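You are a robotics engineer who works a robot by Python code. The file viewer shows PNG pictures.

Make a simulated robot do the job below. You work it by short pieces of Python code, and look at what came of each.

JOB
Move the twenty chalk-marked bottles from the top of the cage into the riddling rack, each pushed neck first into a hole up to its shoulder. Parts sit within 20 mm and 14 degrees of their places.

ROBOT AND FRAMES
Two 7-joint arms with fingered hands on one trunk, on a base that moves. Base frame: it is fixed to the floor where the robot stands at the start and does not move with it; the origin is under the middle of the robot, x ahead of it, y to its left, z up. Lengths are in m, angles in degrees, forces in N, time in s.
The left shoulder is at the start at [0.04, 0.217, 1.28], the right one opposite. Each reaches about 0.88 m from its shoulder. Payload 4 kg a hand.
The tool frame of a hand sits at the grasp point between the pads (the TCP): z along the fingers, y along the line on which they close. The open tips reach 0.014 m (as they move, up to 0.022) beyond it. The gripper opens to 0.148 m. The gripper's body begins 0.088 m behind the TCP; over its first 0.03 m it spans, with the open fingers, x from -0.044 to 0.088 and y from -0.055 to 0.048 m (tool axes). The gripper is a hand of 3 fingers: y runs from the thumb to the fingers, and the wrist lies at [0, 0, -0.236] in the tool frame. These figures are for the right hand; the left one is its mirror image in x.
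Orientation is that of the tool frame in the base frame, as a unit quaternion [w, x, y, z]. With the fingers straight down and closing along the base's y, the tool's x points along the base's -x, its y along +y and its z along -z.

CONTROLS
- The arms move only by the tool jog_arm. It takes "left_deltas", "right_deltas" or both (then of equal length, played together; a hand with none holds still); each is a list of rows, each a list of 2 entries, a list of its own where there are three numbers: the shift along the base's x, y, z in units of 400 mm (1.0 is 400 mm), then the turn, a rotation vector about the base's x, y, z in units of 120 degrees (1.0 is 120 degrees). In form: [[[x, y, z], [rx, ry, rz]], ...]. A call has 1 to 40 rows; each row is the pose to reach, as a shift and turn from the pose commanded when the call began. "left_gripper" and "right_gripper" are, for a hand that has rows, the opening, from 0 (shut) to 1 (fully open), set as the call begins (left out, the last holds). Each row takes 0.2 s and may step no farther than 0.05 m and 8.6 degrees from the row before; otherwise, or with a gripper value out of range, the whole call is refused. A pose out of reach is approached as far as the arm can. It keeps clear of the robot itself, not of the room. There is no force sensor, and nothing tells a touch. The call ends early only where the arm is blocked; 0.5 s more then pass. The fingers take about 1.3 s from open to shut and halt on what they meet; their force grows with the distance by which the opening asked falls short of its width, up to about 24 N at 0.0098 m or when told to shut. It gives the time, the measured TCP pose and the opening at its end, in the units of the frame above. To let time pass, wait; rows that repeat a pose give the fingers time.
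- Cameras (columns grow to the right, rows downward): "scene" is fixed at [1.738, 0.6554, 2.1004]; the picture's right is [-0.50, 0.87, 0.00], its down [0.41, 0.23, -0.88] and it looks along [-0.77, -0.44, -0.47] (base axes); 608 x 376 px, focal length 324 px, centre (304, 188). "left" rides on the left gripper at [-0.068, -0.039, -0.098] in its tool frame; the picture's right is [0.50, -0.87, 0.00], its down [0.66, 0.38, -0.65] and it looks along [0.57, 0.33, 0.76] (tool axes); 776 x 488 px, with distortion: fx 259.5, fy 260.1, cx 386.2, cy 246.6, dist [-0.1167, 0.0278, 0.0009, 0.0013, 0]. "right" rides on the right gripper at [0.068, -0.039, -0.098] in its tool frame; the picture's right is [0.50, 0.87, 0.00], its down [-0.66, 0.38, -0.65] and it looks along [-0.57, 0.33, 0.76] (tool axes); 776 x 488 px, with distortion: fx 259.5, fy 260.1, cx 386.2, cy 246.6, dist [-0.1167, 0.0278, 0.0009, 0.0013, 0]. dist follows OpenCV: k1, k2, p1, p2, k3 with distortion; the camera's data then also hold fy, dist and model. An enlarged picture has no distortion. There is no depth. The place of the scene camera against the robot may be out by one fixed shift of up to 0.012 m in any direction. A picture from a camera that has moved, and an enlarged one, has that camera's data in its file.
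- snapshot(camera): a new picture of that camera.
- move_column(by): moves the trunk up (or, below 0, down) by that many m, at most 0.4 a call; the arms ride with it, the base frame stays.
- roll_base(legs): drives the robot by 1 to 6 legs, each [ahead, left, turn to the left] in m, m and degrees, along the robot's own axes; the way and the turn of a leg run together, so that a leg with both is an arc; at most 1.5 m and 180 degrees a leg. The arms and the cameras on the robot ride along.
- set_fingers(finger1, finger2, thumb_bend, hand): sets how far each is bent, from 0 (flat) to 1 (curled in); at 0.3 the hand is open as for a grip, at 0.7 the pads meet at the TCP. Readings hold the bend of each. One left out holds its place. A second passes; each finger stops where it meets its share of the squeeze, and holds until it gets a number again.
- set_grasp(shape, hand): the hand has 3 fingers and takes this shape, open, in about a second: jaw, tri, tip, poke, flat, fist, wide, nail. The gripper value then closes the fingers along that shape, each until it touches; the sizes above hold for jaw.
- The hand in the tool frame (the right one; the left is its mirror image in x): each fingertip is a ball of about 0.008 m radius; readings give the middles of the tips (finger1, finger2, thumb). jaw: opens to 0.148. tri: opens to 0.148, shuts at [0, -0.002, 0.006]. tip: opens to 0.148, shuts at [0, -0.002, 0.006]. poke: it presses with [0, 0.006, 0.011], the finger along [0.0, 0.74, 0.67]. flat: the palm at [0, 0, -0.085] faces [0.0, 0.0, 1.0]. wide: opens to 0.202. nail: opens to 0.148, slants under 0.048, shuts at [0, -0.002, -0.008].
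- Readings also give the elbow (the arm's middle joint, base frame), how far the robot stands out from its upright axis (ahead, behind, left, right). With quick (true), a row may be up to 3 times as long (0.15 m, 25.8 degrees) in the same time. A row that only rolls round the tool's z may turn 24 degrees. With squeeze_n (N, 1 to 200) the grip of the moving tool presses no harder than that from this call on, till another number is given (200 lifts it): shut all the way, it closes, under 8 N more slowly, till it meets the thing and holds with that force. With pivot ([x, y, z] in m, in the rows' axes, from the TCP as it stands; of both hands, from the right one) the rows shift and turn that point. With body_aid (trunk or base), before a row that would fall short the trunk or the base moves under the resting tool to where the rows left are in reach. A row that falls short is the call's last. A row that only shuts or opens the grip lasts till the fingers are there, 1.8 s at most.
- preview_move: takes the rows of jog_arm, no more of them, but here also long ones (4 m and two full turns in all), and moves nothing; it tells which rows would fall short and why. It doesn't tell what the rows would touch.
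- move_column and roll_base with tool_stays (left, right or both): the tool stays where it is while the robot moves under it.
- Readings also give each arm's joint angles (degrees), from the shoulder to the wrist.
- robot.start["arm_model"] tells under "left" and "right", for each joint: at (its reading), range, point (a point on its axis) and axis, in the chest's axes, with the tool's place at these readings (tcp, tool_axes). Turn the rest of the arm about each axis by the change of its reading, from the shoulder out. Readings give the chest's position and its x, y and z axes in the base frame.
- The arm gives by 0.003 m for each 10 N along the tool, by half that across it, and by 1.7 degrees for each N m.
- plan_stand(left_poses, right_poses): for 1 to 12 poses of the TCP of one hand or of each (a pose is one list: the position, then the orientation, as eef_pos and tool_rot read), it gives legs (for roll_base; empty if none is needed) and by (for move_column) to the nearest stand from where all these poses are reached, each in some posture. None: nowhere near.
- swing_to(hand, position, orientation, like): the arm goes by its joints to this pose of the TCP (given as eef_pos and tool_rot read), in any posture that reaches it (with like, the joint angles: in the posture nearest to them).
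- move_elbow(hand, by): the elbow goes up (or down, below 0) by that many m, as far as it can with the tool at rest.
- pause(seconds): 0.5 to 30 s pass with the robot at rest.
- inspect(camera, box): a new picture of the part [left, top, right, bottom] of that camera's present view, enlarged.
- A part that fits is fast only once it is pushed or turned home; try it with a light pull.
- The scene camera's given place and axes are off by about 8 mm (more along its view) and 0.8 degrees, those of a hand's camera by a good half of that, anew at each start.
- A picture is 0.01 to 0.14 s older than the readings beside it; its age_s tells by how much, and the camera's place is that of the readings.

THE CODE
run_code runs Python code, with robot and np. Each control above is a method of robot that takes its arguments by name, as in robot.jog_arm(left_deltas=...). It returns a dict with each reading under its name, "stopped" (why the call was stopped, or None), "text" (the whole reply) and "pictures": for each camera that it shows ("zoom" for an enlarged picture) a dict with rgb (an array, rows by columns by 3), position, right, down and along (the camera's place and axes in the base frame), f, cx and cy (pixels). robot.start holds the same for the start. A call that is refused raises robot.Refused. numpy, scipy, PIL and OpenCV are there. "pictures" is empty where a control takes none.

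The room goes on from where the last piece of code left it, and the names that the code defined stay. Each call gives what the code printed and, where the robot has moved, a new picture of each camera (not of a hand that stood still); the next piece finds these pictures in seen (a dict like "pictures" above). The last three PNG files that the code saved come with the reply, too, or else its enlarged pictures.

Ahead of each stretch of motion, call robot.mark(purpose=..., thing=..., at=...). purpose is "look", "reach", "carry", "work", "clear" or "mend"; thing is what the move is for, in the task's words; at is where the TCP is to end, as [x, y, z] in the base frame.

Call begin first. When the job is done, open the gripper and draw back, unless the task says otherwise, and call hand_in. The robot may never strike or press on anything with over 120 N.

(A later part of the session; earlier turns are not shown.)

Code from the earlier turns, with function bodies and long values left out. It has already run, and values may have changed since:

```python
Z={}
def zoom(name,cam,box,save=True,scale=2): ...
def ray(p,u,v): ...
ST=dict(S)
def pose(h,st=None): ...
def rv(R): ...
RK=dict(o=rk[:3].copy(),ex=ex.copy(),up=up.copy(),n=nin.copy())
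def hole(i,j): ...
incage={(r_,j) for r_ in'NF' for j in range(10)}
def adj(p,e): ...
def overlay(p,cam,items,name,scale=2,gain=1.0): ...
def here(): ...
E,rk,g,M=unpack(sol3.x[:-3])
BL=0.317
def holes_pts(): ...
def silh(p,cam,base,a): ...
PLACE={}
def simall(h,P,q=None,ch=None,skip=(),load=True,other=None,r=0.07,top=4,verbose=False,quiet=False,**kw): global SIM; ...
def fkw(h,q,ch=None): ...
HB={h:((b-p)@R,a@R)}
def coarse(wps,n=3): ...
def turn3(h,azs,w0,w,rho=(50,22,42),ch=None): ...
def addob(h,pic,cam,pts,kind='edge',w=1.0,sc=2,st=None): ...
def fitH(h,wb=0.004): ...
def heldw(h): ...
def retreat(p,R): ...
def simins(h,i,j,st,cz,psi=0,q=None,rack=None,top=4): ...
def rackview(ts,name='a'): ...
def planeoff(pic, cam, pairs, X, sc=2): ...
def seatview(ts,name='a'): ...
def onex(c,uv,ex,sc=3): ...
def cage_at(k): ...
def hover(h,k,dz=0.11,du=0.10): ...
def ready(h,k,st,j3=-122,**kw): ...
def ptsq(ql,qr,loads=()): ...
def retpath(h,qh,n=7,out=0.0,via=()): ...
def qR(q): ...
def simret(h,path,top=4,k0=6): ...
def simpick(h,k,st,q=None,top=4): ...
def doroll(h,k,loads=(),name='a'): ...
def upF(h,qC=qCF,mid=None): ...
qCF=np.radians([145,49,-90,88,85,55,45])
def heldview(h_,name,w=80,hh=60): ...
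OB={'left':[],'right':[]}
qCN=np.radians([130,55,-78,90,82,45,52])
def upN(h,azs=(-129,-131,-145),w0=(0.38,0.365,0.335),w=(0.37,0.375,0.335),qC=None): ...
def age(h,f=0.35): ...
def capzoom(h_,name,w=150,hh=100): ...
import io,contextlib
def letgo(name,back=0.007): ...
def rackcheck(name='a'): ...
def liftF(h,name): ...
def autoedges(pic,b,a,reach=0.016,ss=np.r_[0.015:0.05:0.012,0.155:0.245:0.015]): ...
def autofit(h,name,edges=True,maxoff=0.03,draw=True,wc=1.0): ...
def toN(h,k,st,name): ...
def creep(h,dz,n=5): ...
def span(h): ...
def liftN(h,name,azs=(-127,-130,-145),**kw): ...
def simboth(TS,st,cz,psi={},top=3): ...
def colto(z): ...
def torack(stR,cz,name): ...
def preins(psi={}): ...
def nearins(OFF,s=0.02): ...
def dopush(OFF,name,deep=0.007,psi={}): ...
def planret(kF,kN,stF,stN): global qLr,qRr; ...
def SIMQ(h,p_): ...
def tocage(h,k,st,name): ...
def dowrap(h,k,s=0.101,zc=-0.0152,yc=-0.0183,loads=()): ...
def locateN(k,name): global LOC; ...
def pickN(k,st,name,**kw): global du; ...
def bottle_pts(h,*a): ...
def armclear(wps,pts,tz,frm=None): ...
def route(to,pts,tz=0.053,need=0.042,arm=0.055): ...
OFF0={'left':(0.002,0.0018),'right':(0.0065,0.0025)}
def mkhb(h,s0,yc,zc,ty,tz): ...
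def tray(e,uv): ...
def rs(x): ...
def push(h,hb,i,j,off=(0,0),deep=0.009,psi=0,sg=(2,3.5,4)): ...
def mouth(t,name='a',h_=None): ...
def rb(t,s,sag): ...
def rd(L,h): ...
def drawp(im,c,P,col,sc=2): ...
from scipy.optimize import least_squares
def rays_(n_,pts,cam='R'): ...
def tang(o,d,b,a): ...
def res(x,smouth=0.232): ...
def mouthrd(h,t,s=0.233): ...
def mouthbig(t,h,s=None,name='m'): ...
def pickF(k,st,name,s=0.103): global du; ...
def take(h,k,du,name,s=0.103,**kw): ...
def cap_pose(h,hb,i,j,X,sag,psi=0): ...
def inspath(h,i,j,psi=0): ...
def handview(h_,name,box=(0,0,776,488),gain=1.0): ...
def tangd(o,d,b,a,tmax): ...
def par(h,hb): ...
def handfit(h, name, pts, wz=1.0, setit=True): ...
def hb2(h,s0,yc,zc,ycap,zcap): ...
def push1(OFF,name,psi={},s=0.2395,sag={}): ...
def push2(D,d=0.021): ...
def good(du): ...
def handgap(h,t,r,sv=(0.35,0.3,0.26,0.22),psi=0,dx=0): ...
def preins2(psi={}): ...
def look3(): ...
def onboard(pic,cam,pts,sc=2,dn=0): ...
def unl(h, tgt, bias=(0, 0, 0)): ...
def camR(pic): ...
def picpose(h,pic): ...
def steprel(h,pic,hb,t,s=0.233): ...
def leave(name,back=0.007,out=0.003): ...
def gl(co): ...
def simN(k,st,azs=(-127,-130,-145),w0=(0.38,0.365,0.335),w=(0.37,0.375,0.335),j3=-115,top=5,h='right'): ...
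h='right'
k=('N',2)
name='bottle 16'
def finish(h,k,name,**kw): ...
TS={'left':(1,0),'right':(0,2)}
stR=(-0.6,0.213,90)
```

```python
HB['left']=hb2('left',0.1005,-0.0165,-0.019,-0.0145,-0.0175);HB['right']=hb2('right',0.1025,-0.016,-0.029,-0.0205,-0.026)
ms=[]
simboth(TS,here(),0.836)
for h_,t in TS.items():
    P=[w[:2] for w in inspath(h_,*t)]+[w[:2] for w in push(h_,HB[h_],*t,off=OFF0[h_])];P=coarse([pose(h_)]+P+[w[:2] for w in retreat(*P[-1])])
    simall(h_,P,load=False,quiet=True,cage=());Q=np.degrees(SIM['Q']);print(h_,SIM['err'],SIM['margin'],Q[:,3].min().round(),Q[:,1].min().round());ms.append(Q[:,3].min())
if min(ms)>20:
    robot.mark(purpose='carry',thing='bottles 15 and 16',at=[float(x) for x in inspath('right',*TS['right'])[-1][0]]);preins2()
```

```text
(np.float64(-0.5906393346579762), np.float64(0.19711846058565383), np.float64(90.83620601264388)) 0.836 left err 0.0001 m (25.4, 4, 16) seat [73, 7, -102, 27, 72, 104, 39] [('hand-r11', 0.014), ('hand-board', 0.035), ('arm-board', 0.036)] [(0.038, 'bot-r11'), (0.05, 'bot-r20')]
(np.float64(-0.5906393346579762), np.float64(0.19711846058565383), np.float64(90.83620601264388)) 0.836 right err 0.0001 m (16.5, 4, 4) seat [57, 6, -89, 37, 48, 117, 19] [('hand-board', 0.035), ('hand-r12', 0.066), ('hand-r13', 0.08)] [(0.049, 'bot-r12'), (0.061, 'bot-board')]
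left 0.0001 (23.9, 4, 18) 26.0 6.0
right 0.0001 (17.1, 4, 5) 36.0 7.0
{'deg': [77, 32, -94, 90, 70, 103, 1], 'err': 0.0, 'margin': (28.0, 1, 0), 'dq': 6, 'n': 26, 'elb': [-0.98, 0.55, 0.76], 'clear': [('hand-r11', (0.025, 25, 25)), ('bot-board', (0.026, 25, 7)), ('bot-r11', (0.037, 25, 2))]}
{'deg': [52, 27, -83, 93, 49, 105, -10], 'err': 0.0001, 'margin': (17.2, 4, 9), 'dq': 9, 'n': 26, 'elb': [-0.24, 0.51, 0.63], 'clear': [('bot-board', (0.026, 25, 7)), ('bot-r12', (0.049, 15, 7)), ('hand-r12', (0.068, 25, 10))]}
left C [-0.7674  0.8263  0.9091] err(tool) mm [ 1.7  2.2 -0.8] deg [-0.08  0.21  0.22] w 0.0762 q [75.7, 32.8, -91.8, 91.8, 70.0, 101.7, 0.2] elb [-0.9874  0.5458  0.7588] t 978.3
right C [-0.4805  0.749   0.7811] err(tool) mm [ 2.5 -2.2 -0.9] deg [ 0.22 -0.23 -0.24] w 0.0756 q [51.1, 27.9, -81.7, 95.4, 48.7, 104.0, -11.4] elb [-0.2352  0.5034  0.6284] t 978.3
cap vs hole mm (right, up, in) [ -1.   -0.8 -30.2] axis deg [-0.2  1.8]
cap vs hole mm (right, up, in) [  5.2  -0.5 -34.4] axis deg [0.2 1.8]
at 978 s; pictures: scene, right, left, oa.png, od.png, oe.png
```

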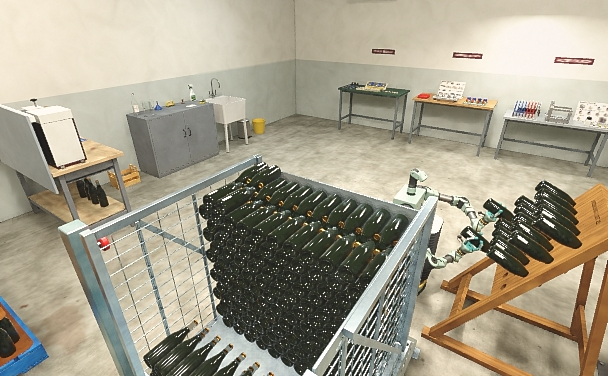

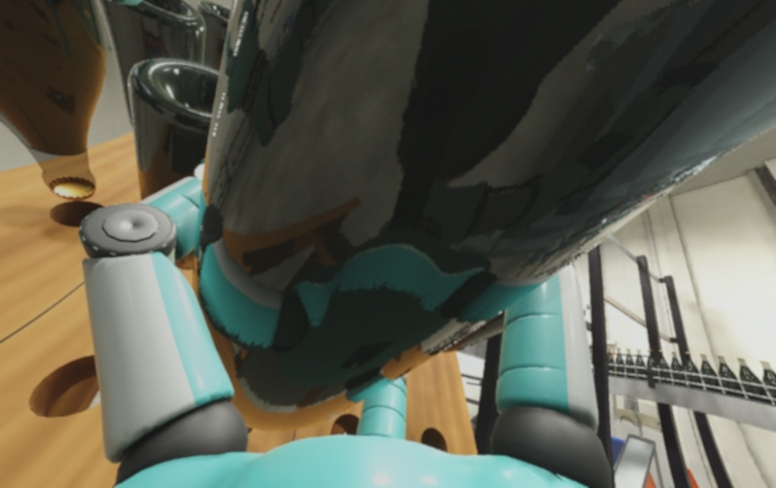

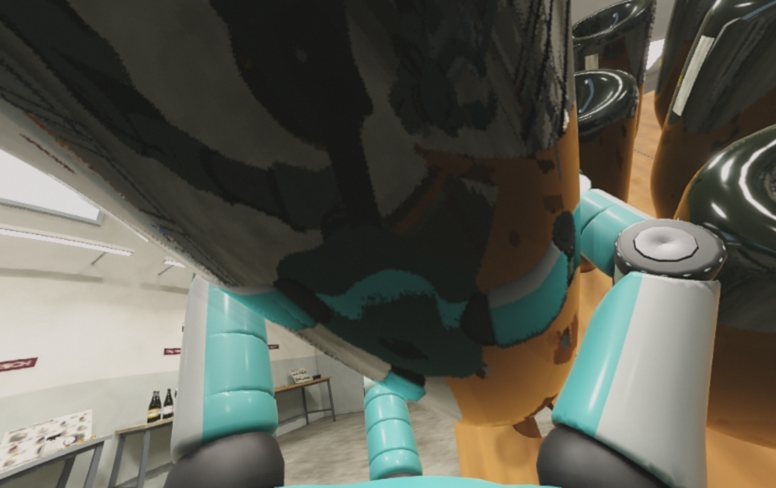

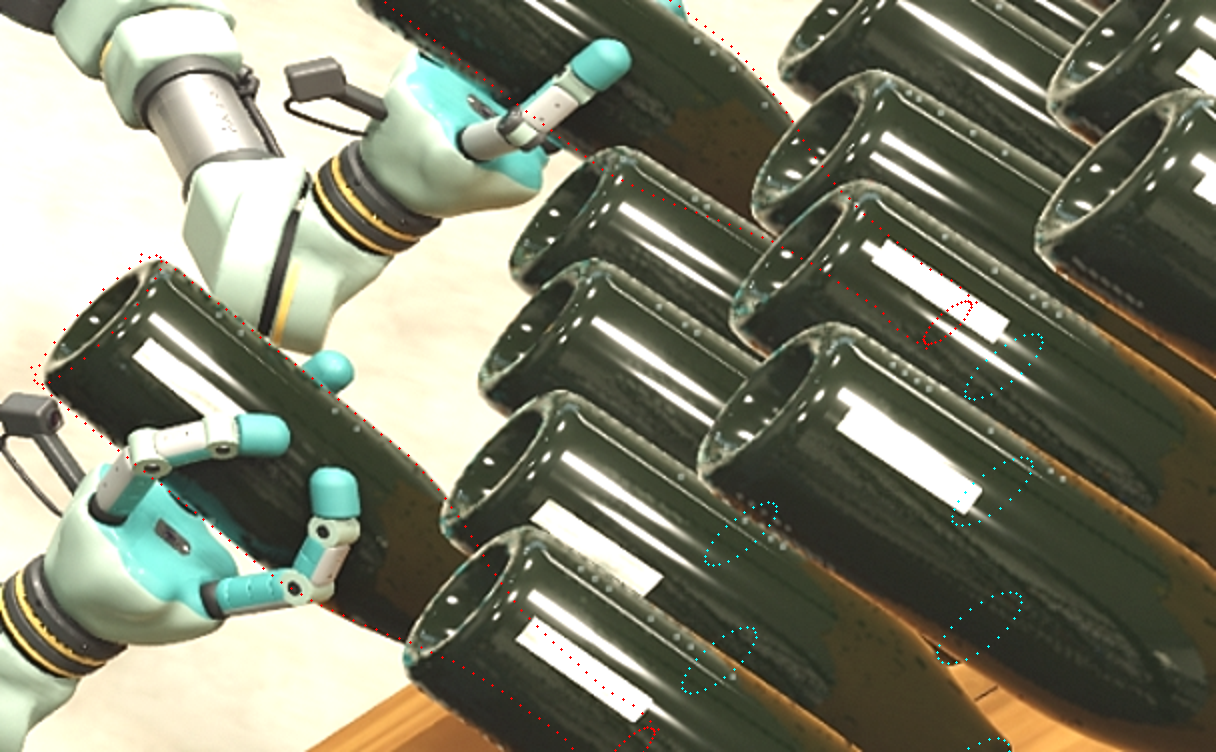

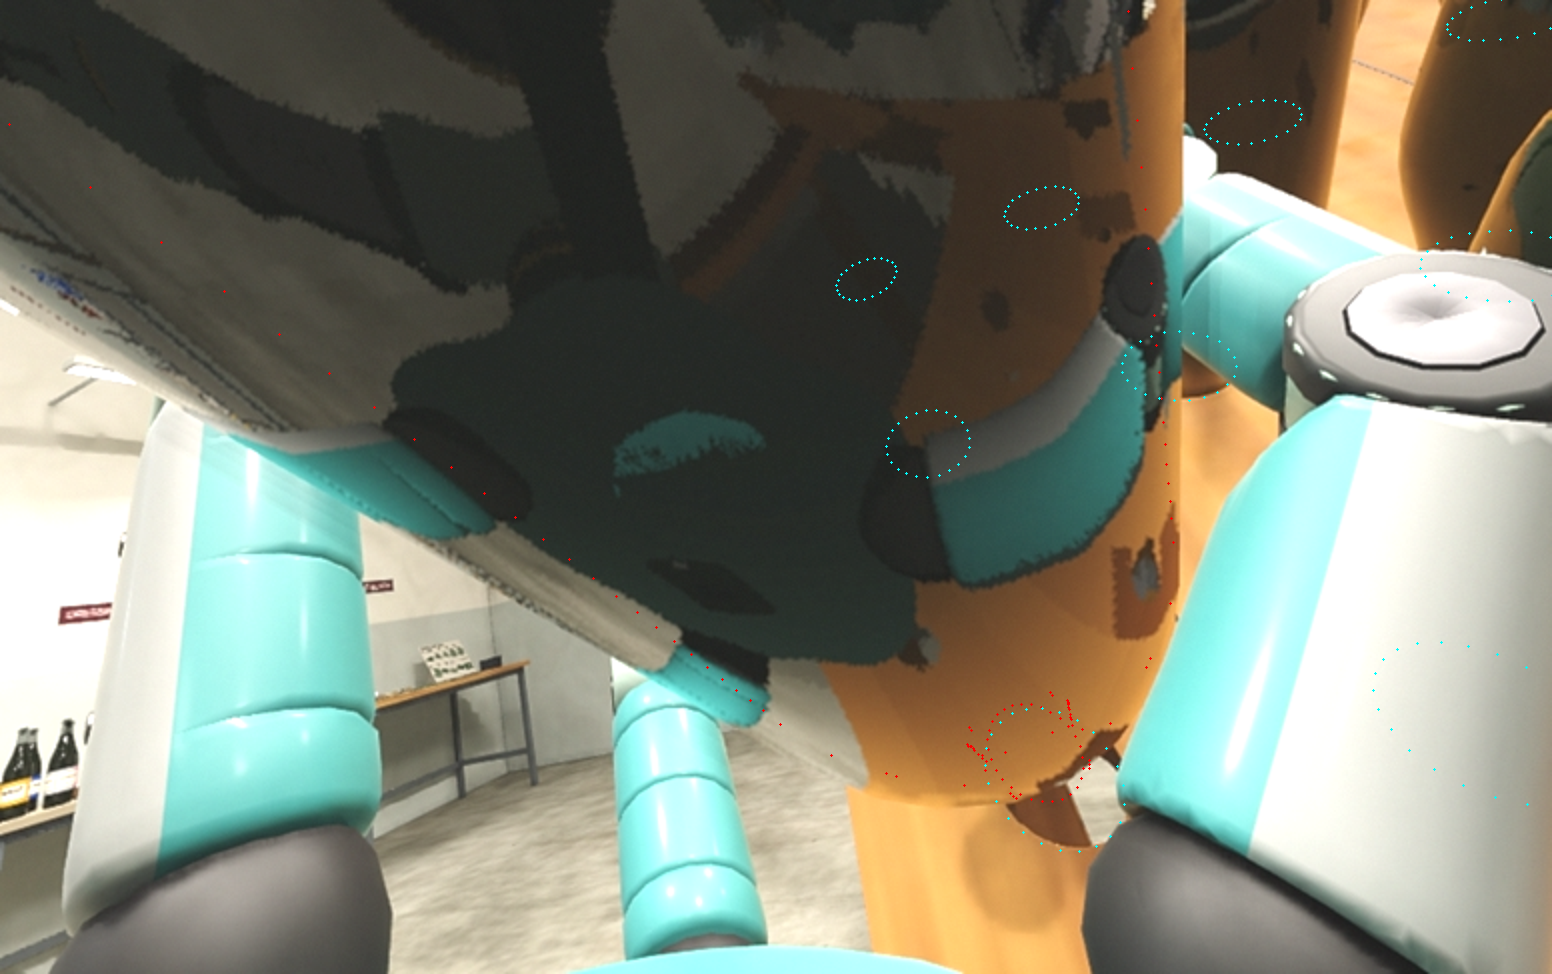

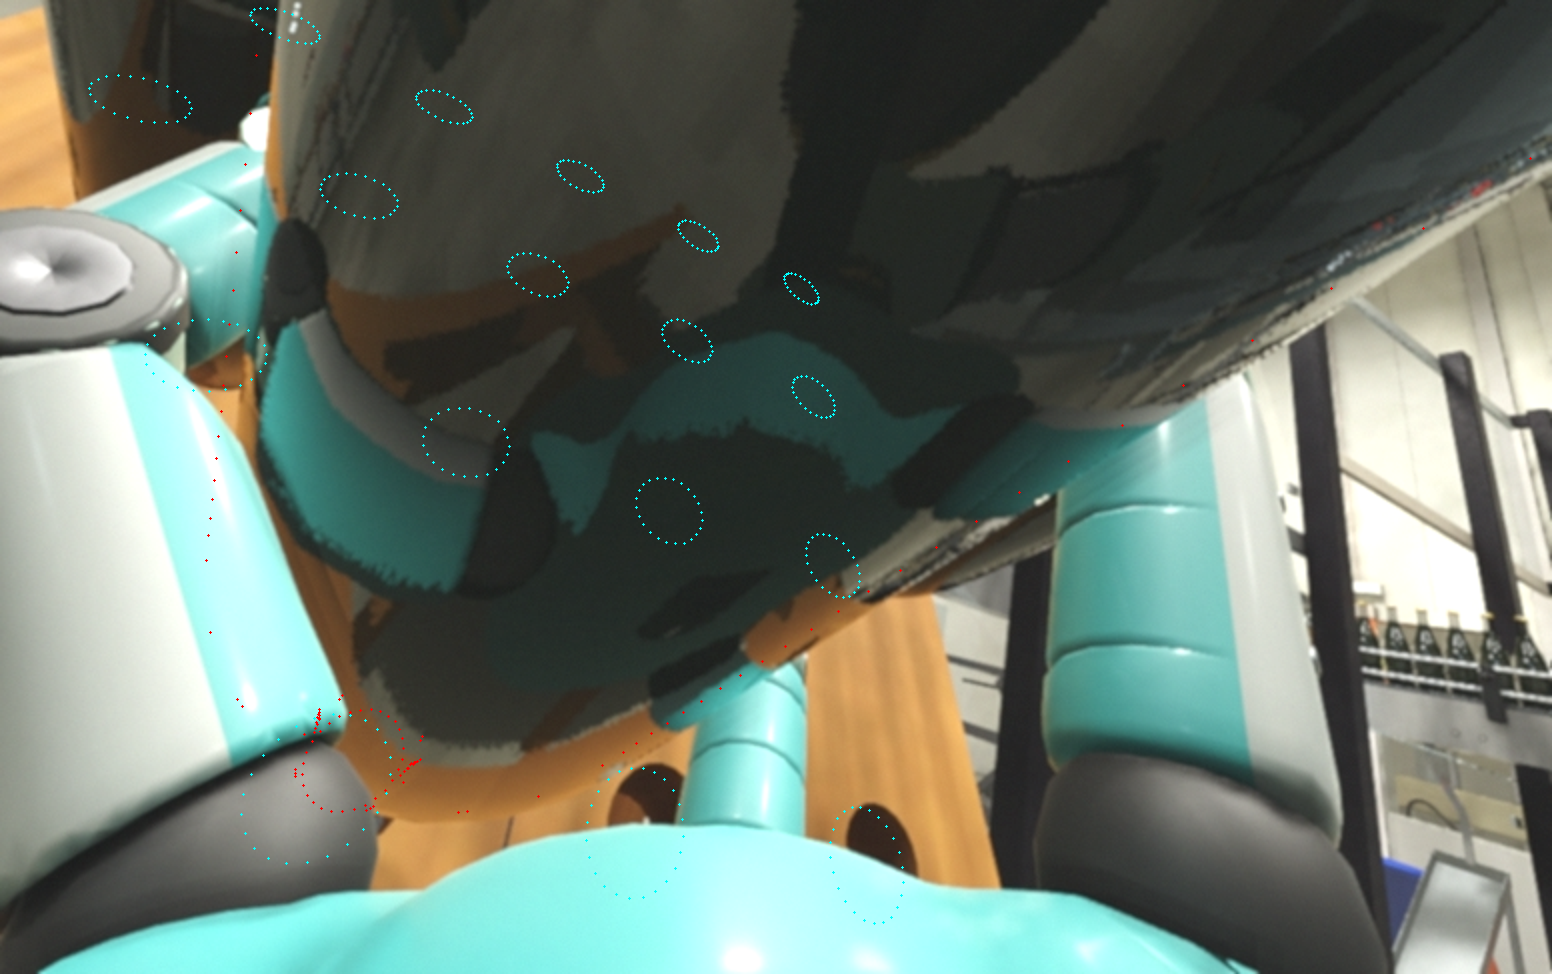

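```python
pl=[(20,313),(160,398),(360,513),(480,582),(612,657),(725,725),(850,788),(960,806),(1007,802),(1062,786),(1178,590),(1181,500),(1182,390),(1183,130),(1185,10)]
pr=[(278,10),(270,100),(263,200),(246,380),(241,420),(1550,172),(1420,255),(1290,335),(1057,487),(800,655),(695,727),(600,780),(510,815),(440,822),(390,818)]
a1=handfit('left','d',pl,0.01,False);a2=handfit('right','e',pr,0.5,False)
for h_,n_ in(('left','d'),('right','e')):
    p,R=pose(h_);pp,Rp=picpose(h_,Z[n_]);print(h_,'picture pose vs reading mm',np.round(1000*(pp-p)@R,1),np.round(np.degrees(rv(Rp@R.T))@R,2))
HB['left']=a1;HB['right']=a2
with contextlib.redirect_stdout(io.StringIO()):
    capzoom('left','b',230,150);capzoom('right','c',330,215)
    zoom('a','right',[10,130,150,250],save=False)
overlay(Z['a'],'R',[(silh(Z['a'],'R',*heldw('left')),(255,0,0)),(holes_pts(),(0,255,255))],'oa',gain=1.4,scale=2)
```

```text
left was [ 0.1005 -0.0165 -0.019   0.5293  0.3969] cap [ 0.2165 -0.0145 -0.0175] 
  now [ 0.1005 -0.0154 -0.0248  0.885   3.3003] cap [ 0.2161 -0.012  -0.0123] res [-0.4  0.1  0.1  0.1  0.   0.8 -0.8 -0.8  0.   1.  -0.5  0.1  0.1 -0.1  0.1  0.   0.  -0. ]
right was [ 0.1025 -0.016  -0.029  -1.2017  0.8011] cap [-0.2144 -0.0205 -0.026 ] 
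  now [ 0.1021 -0.0146 -0.029  -0.4127  0.6152] cap [-0.2149 -0.0161 -0.0267] res [ 0.3  0.2 -0.2 -0.4 -0.2  0.2  0.1 -0.4 -0.2  0.1  1.2 -1.1 -0.5  0.   0.7 -0.2 -0.2  0.1]
left picture pose vs reading mm [-0.4 -0.3 -0.2] [ 0.01 -0.12 -0.04]
right picture pose vs reading mm [-0.9  0.6 -0.5] [-0.07  0.23 -0.07]
at 978 s; pictures: ob.png, oc.png, oa.png
```

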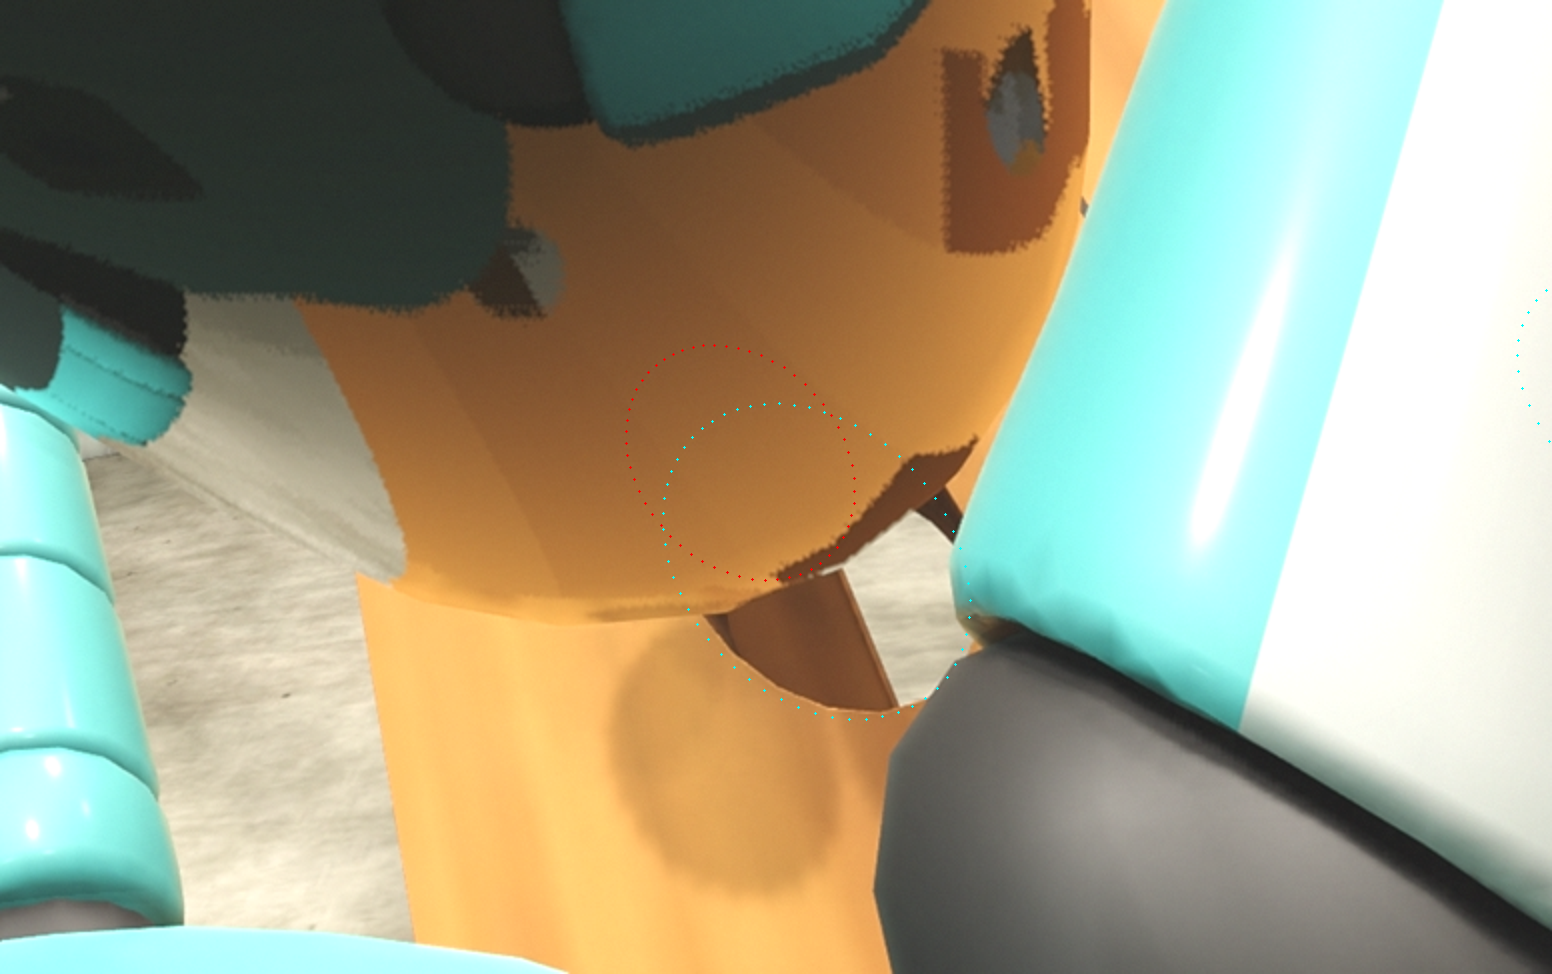

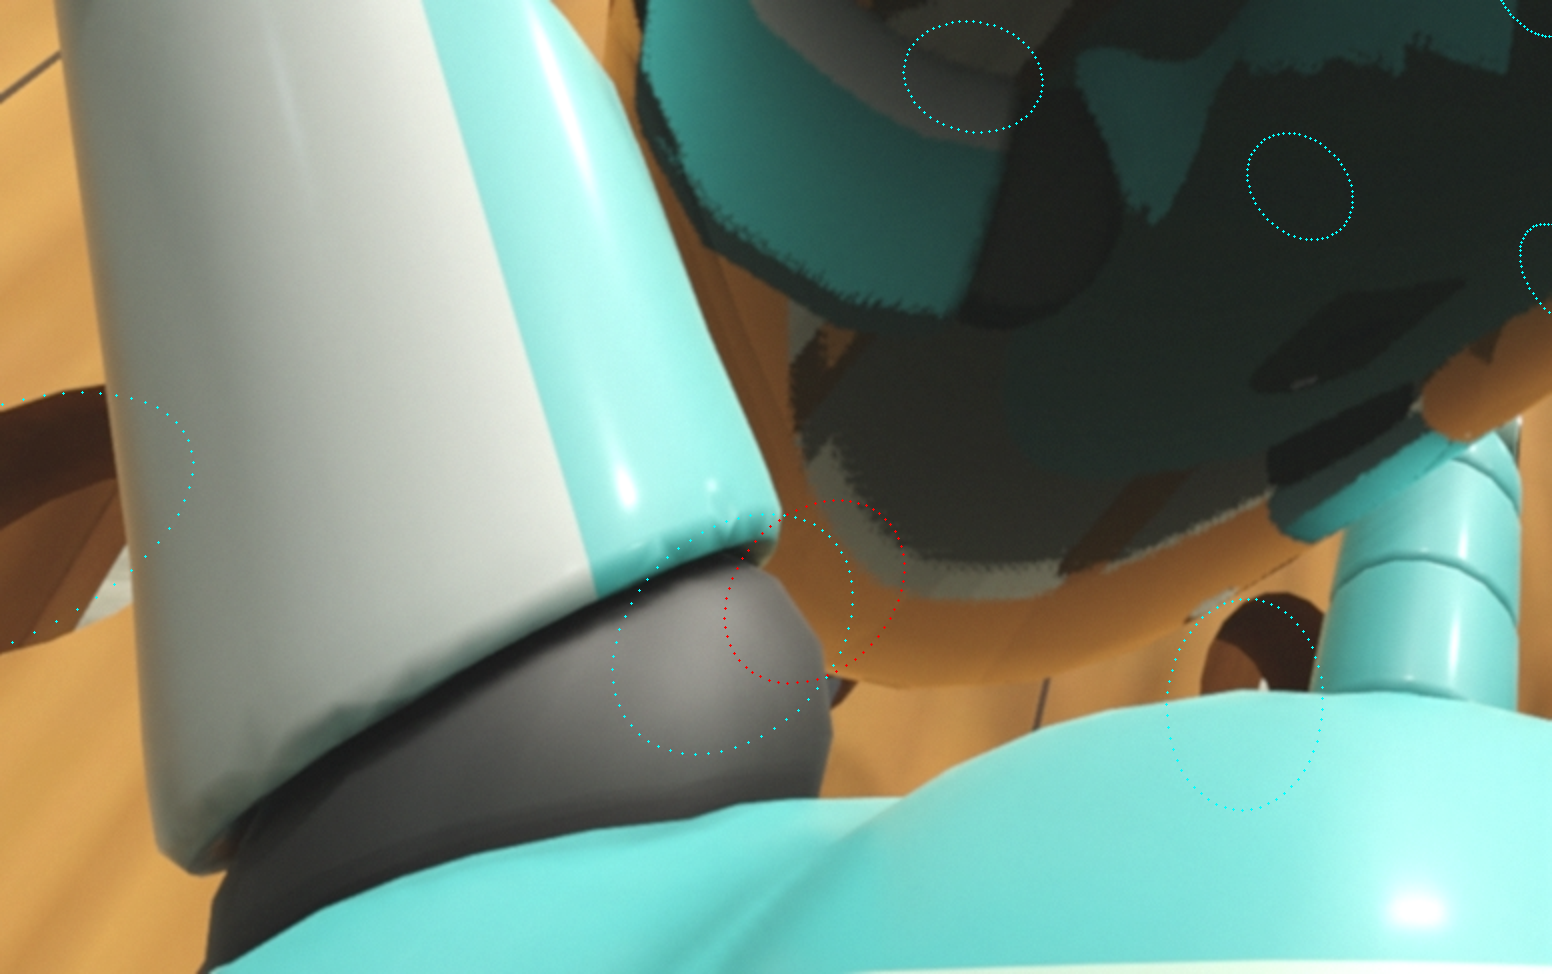

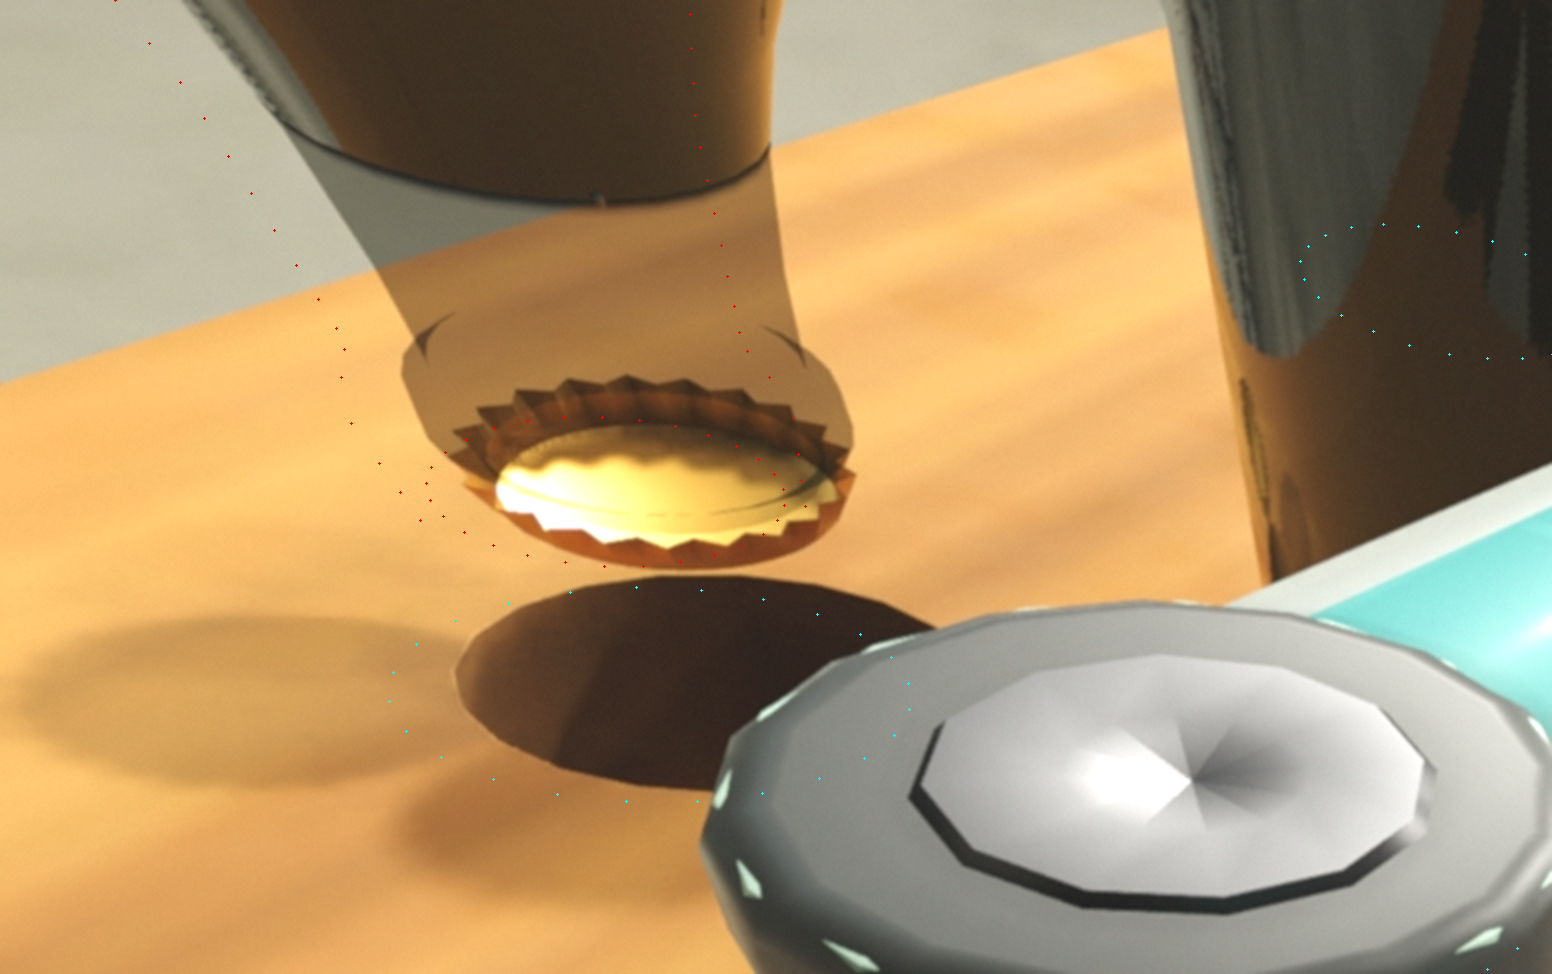

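```python
def holefit(pic,cam,pts,t,dn=0.0,prior=None):
    c=adj(pic,E[cam]);X=hole(*t)+dn*RK['n'];Y=[]
    for u,v in pts:
        o_,d=ray(c,u/2,v/2);y=o_+d*((X-o_)@RK['n'])/(d@RK['n'])-X;Y.append([y@RK['ex'],y@RK['up']])
    Y=np.array(Y);pr_=np.array([0.004,0.001] if prior is None else prior)
    s=least_squares(lambda x:np.r_[(np.linalg.norm(Y-x,axis=1)-0.0225)/0.0003,(x-pr_)/0.004],pr_);return s.x,np.round(s.fun[:-2]*0.3,1)
def linerel(h,pic,hb,t):
    # the neck's line where it will cross the board when pushed straight in (ex, up), by the picture's own pose
    p,R=picpose(h,pic);a=R@hb[1];X=p+R@hb[0]+a*0.233-hole(*t);C=p+R@hb[0]+a*BL-hole(*t)
    return np.round(1000*np.array([[X@RK['ex'],X@RK['up']],[C@RK['ex'],C@RK['up']]]),1).tolist()
hl=[(706,616),(740,660),(785,692),(830,707),(895,708),(925,698),(947,490),(962,520)]
print('left hole',holefit(Z['b'],'L',hl,(1,0)),'step,cap',linerel('left',Z['b'],HB['left'],(1,0)))
p,R=pose('left');a=R@HB['left'][1];print(' by reading',[np.round(1000*np.array([(p+R@HB['left'][0]+a*s-hole(1,0))@RK[k_] for k_ in('ex','up')]),1) for s in(0.233,BL)])
for dn in(0,-0.004,-0.008):
    print(dn,'right hole',holefit(Z['c'],'R',[(855,682),(845,697),(833,709)],(0,2),dn,(0.006,0.0015)),holefit(Z['c'],'R',[(1201,692),(1208,650),(1235,608),(1280,592),(1320,610)],(0,3),dn),holefit(Z['c'],'R',[(0,412),(50,393),(105,385),(130,602),(75,630),(0,653)],(0,1),dn))
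print('right step,cap',linerel('right',Z['c'],HB['right'],(0,2)))
p,R=pose('right');a=R@HB['right'][1];print(' by reading',[np.round(1000*np.array([(p+R@HB['right'][0]+a*s-hole(0,2))@RK[k_] for k_ in('ex','up')]),1) for s in(0.233,BL)])
# the left neck and its hole in the right camera
rs=rays_('a',[(182,0),(290,128),(375,270),(412,338),(783,0),(771,150),(785,280),(800,338),(402,378),(853,440)])
b_,a_=heldw('left');c=adj(Z['a'],E['R']);nv=np.cross(a_,b_+0.28*a_-c['position']);nv/=np.linalg.norm(nv);nv*=np.sign(nv@RK['ex'])
for dn in(0,-0.005):
    ho,rr_=holefit(Z['a'],'R',[(455,680),(480,625),(560,588),(650,575),(740,576),(830,586),(930,626),(490,730),(560,768),(640,784),(710,790)],(1,0),dn)
    s=least_squares(lambda x:[tangd(o,d,b_+x[0]*nv+dn*RK['n'],a_,0.6)-x[1] for o,d in rs],[0.004,0.0],diff_step=1e-2)
    print(dn,'dir',np.round([nv@RK['ex'],nv@RK['up']],2),'hole',ho,rr_,'along',round(1000*(ho[0]*nv@RK['ex']+ho[1]*nv@RK['up']),1),'neck',np.round(1000*s.x,1))
```

```text
left hole (array([0.0018, 0.0007]), array([-0. ,  0.4,  0.3, -0.1, -0.2, -0.1,  0.4,  0.1])) step,cap [[-2.2, -2.5], [-3.0, 4.6]]
 by reading [array([-2.6, -2.6]), array([-3.5,  4.3])]
0 right hole (array([0.0065, 0.0002]), array([-0.1,  0.1, -0. ])) (array([0.0087, 0.0031]), array([-0.1,  0.1,  0.1, -0.1,  0. ])) (array([0.0055, 0.0028]), array([0.7, 0.9, 0.3, 0.7, 0.7, 0.6]))
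-0.004 right hole (array([ 0.0061, -0.0005]), array([-0.1,  0.1, -0. ])) (array([0.0071, 0.0018]), array([-0.2,  0.1,  0.2, -0.1, -0.1])) (array([0.0068, 0.0018]), array([0.4, 0.6, 0.1, 0.4, 0.4, 0.3]))
-0.008 right hole (array([ 0.0056, -0.0012]), array([-0.1,  0.1, -0. ])) (array([0.0054, 0.0006]), array([-0.3,  0.1,  0.3, -0. , -0.2])) (array([0.0081, 0.0007]), array([ 0. ,  0.4, -0.2,  0.2,  0.1, -0. ]))
right step,cap [[8.9, -3.5], [10.5, -0.8]]
 by reading [array([ 8.1, -3.5]), array([ 9.6, -1.2])]
0 dir [0.67 0.74] hole [0.0017 0.0057] [-0.1  0.3  0.6  0.3  0.1  1.   1.1 -0.   0.8  0.8  1.1] along 5.4 neck [5.1 0.3]
-0.005 dir [0.67 0.74] hole [0.0057 0.002 ] [-0.2  0.3  0.5  0.1 -0.2  0.6  0.6 -0.2  0.5  0.4  0.6] along 5.3 neck [5.  0.4]
at 978 s; pictures: none, as the robot has not moved
```

```python
OFF={'left':(0.0012,0.0003),'right':(0.005,0.0028)}
push1(OFF,'bottles 15 and 16',sag={'left':3,'right':3})
with contextlib.redirect_stdout(io.StringIO()): zoom('a','right',[0,60,160,200],save=False)
overlay(Z['a'],'R',[(silh(Z['a'],'R',*heldw('left')),(255,0,0)),(holes_pts(),(0,255,255))],'oa',gain=1.4,scale=2)
handview('left','d',(150,130,700,476),1.3);handview('right','e',(120,130,670,476),1.3)
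```

```text
{'deg': [76, 18, -98, 54, 73, 100, 25], 'err': 0.0, 'margin': (41.2, 2, 10), 'dq': 5, 'n': 11, 'elb': [-0.9, 0.58, 0.74], 'clear': [('hand-r11', (0.01, 3, 25)), ('hand-board', (0.062, 10, 5)), ('hand-r20', (0.069, 4, 20))]}
{'deg': [56, 14, -85, 55, 47, 112, 12], 'err': 0.0, 'margin': (37.0, 2, 10), 'dq': 6, 'n': 11, 'elb': [-0.32, 0.54, 0.64], 'clear': [('hand-board', (0.061, 10, 15)), ('hand-r12', (0.061, 4, 20)), ('hand-r13', (0.082, 0, 10))]}
left C [-0.7648  0.9245  0.8607] err(tool) mm [2.4 2.1 0.1] deg [ 0.03 -0.05  0.24] w 0.0762 q [75.3, 19.2, -96.4, 56.8, 71.3, 100.1, 23.3] elb [-0.9043  0.5758  0.7489] t 981.8
right C [-0.4805  0.8489  0.7264] err(tool) mm [-0.2 -1.6 -1. ] deg [-0.07 -0.49  0.13] w 0.0755 q [55.2, 14.5, -84.1, 56.1, 46.2, 111.1, 11.8] elb [-0.3159  0.5379  0.6364] t 981.8
step vs mouth mm [ 1.2  1.4 -5.7] axis [-0.02  3.26]
step vs mouth mm [ 4.7  1.9 -4.1] axis [-0.37  2.74]
at 985 s; pictures: scene, right, left, oa.png, od.png, oe.png
```

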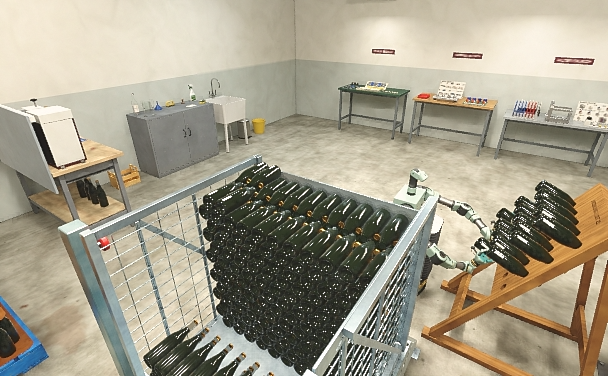

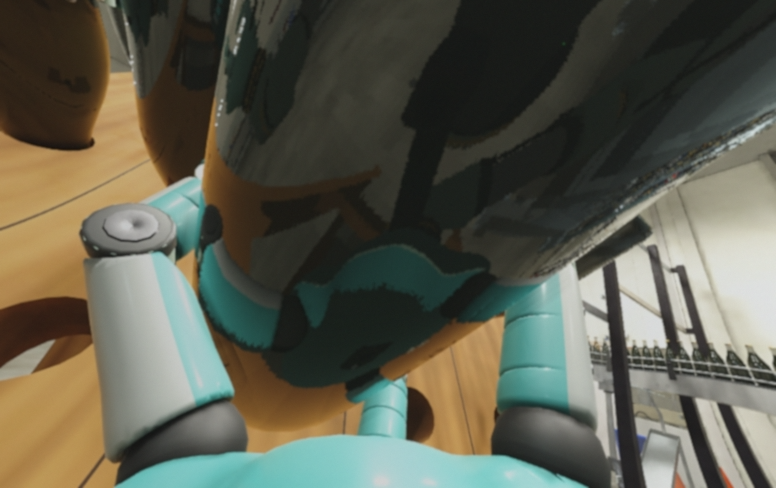

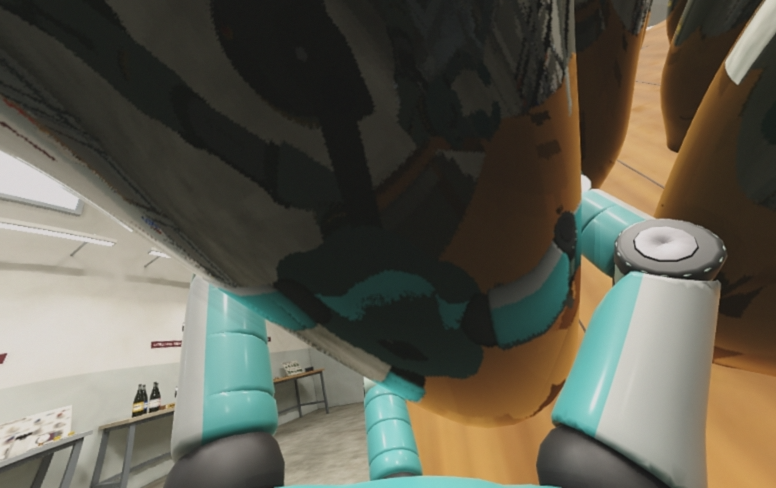

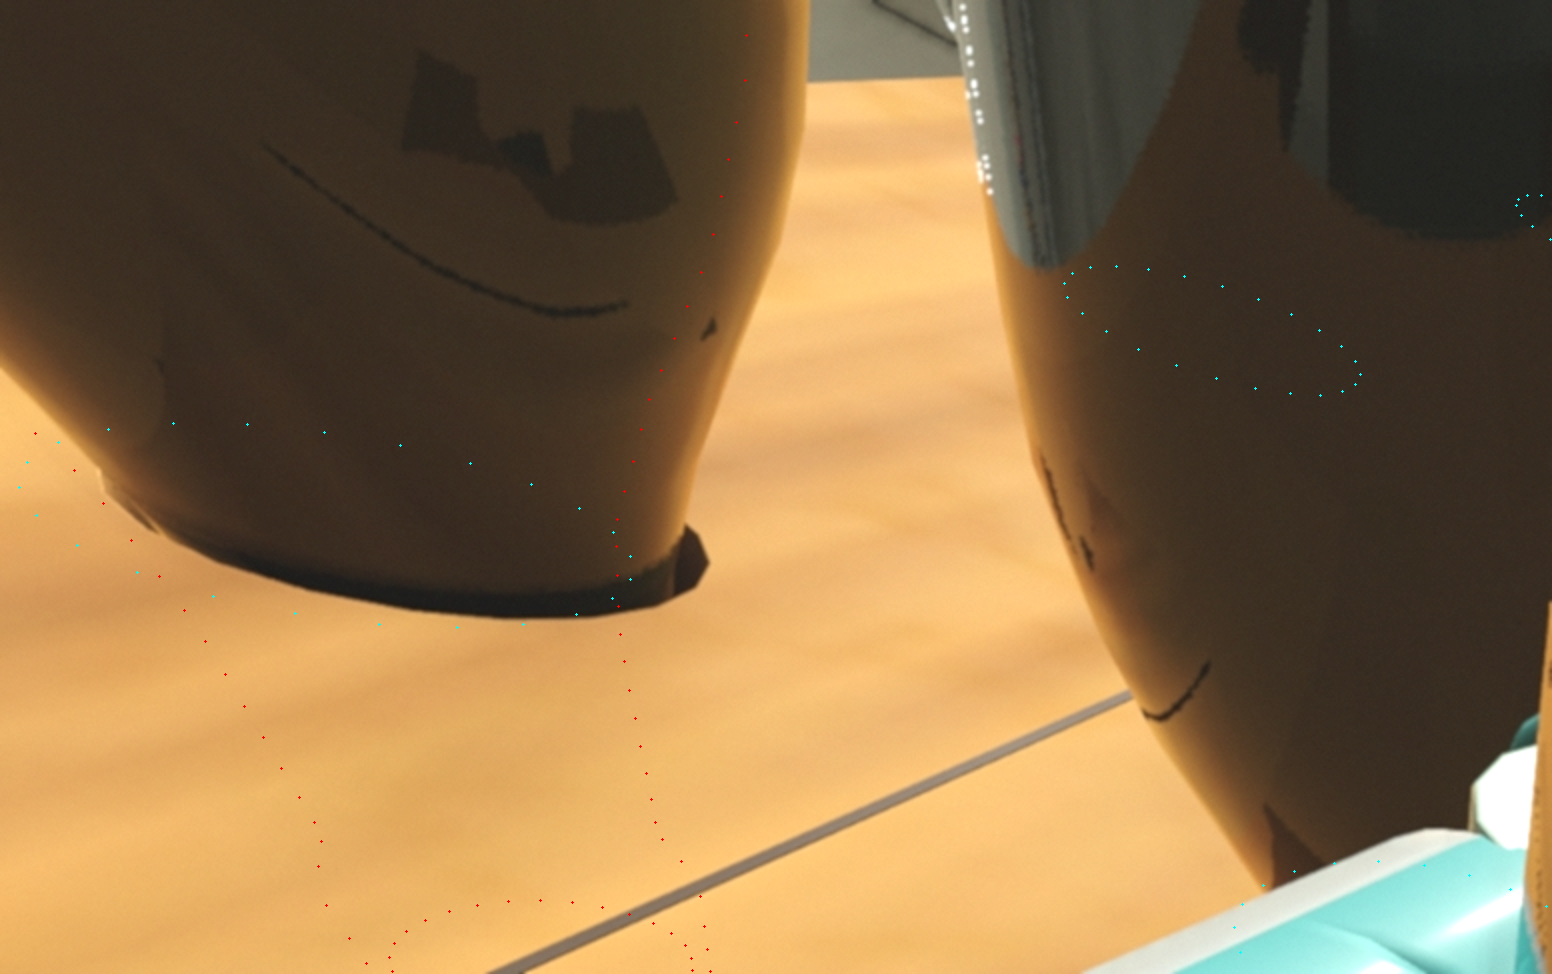

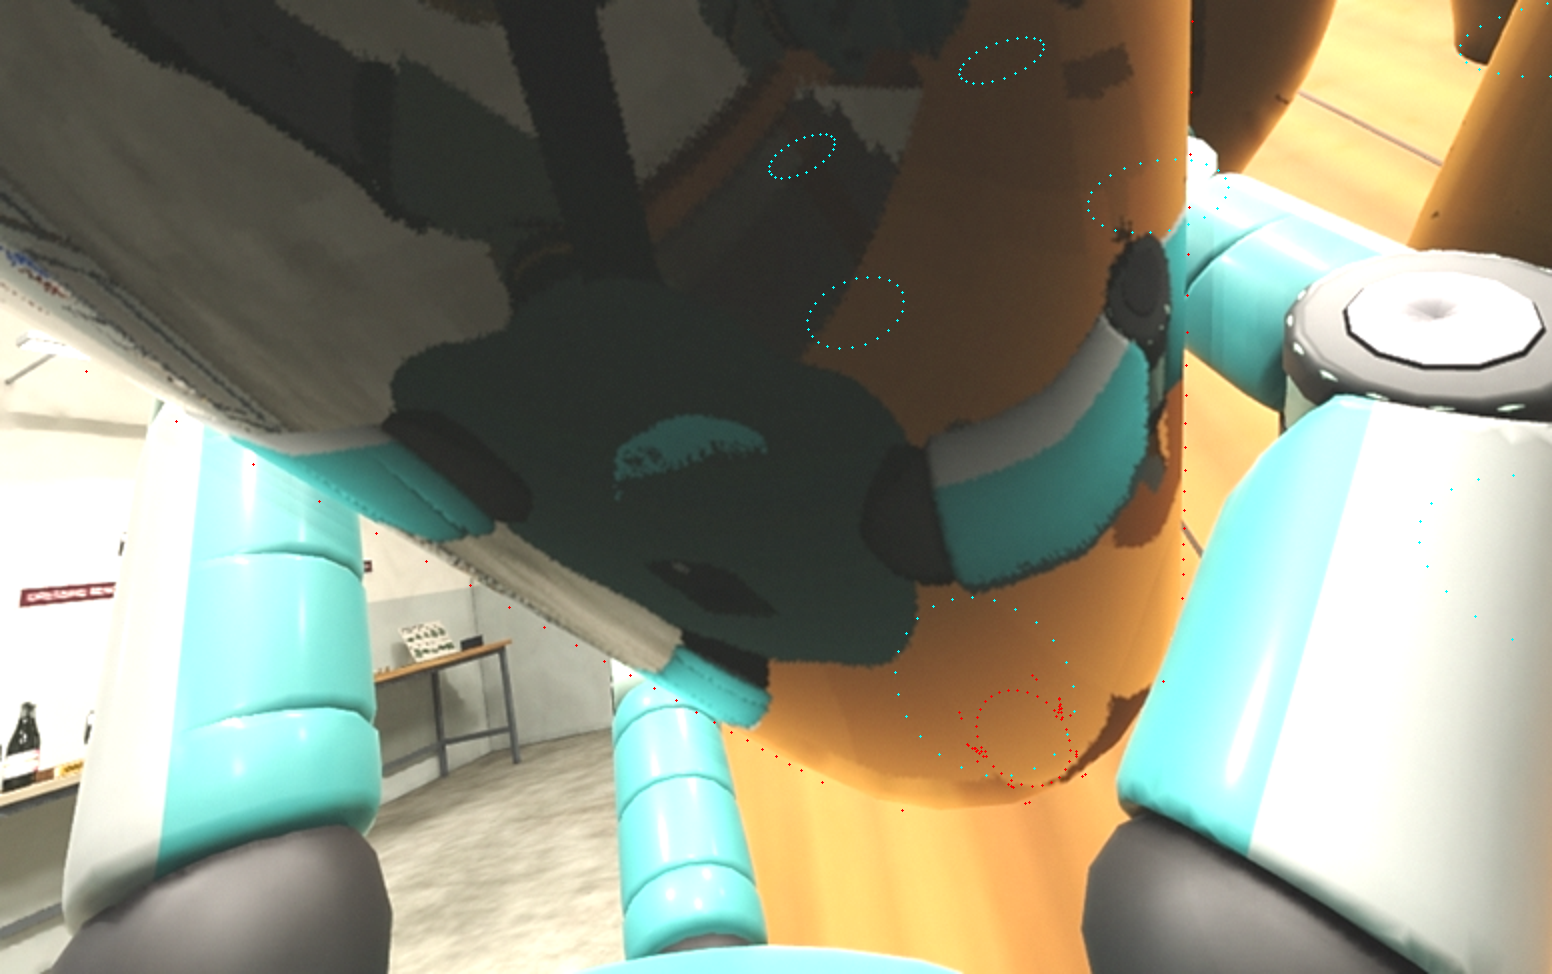

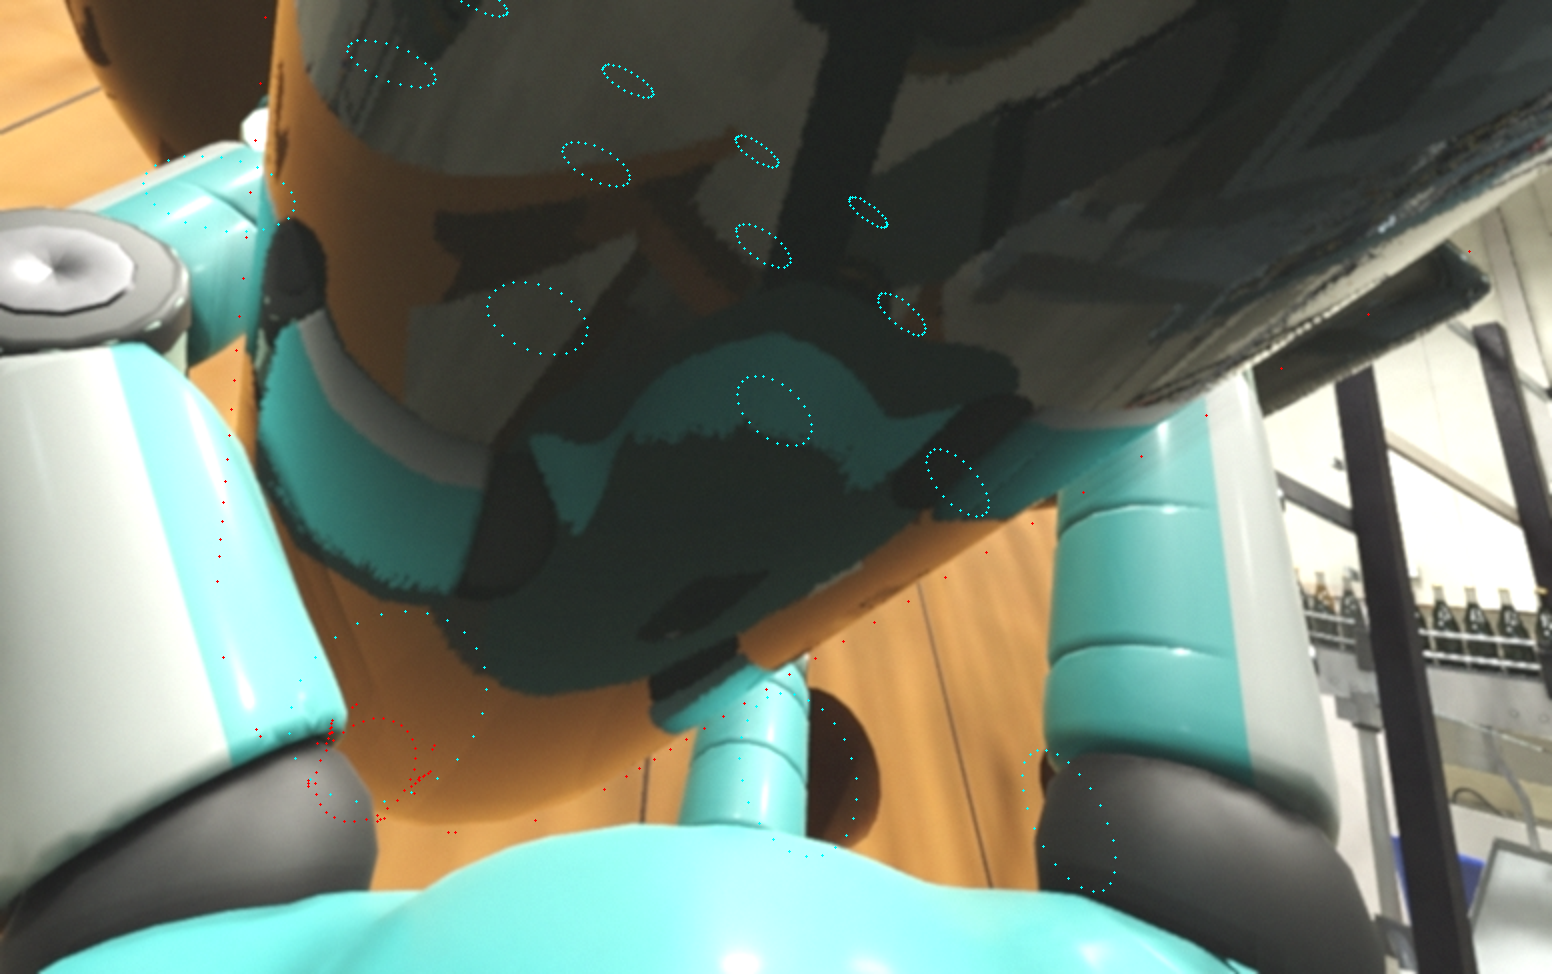

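```python
for dn in(0,-0.004): print(dn,holefit(Z['e'],'R',[(810,688),(845,700),(870,735),(880,785),(868,828),(845,850)],(0,3),dn))
print(linerel('right',Z['e'],HB['right'],(0,2)))
def onb(pic,cam,pts,t,dn=0):
    c=adj(pic,E[cam]);o=[]
    for u,v in pts:
        o_,d=ray(c,u/2,v/2);X=hole(*t)+dn*RK['n'];Y=o_+d*((X-o_)@RK['n'])/(d@RK['n'])-X;o.append([Y@RK['ex'],Y@RK['up']])
    return np.round(1000*np.array(o),1).tolist()
print('grooves now',onb(Z['e'],'R',[(647,760),(640,820),(920,590),(988,885)],(0,2),-0.004),'before',onb(Z['c'],'R',[(1047,682),(1035,728)],(0,2),-0.004))
```

```text
0 (array([0.011 , 0.0039]), array([-0.1,  0.8,  0.4, -0.6, -0.5,  1.4]))
-0.004 (array([0.0075, 0.0023]), array([-0.5,  0.7,  0.4, -0.5, -0.7,  0.9]))
[[5.0, 3.6], [4.6, 7.7]]
grooves now [[69.8, -5.9], [69.3, -20.0], [194.3, 77.2], [193.3, -25.1]] before [[70.0, -3.4], [69.7, -12.3]]
at 985 s; pictures: none, as the robot has not moved
```

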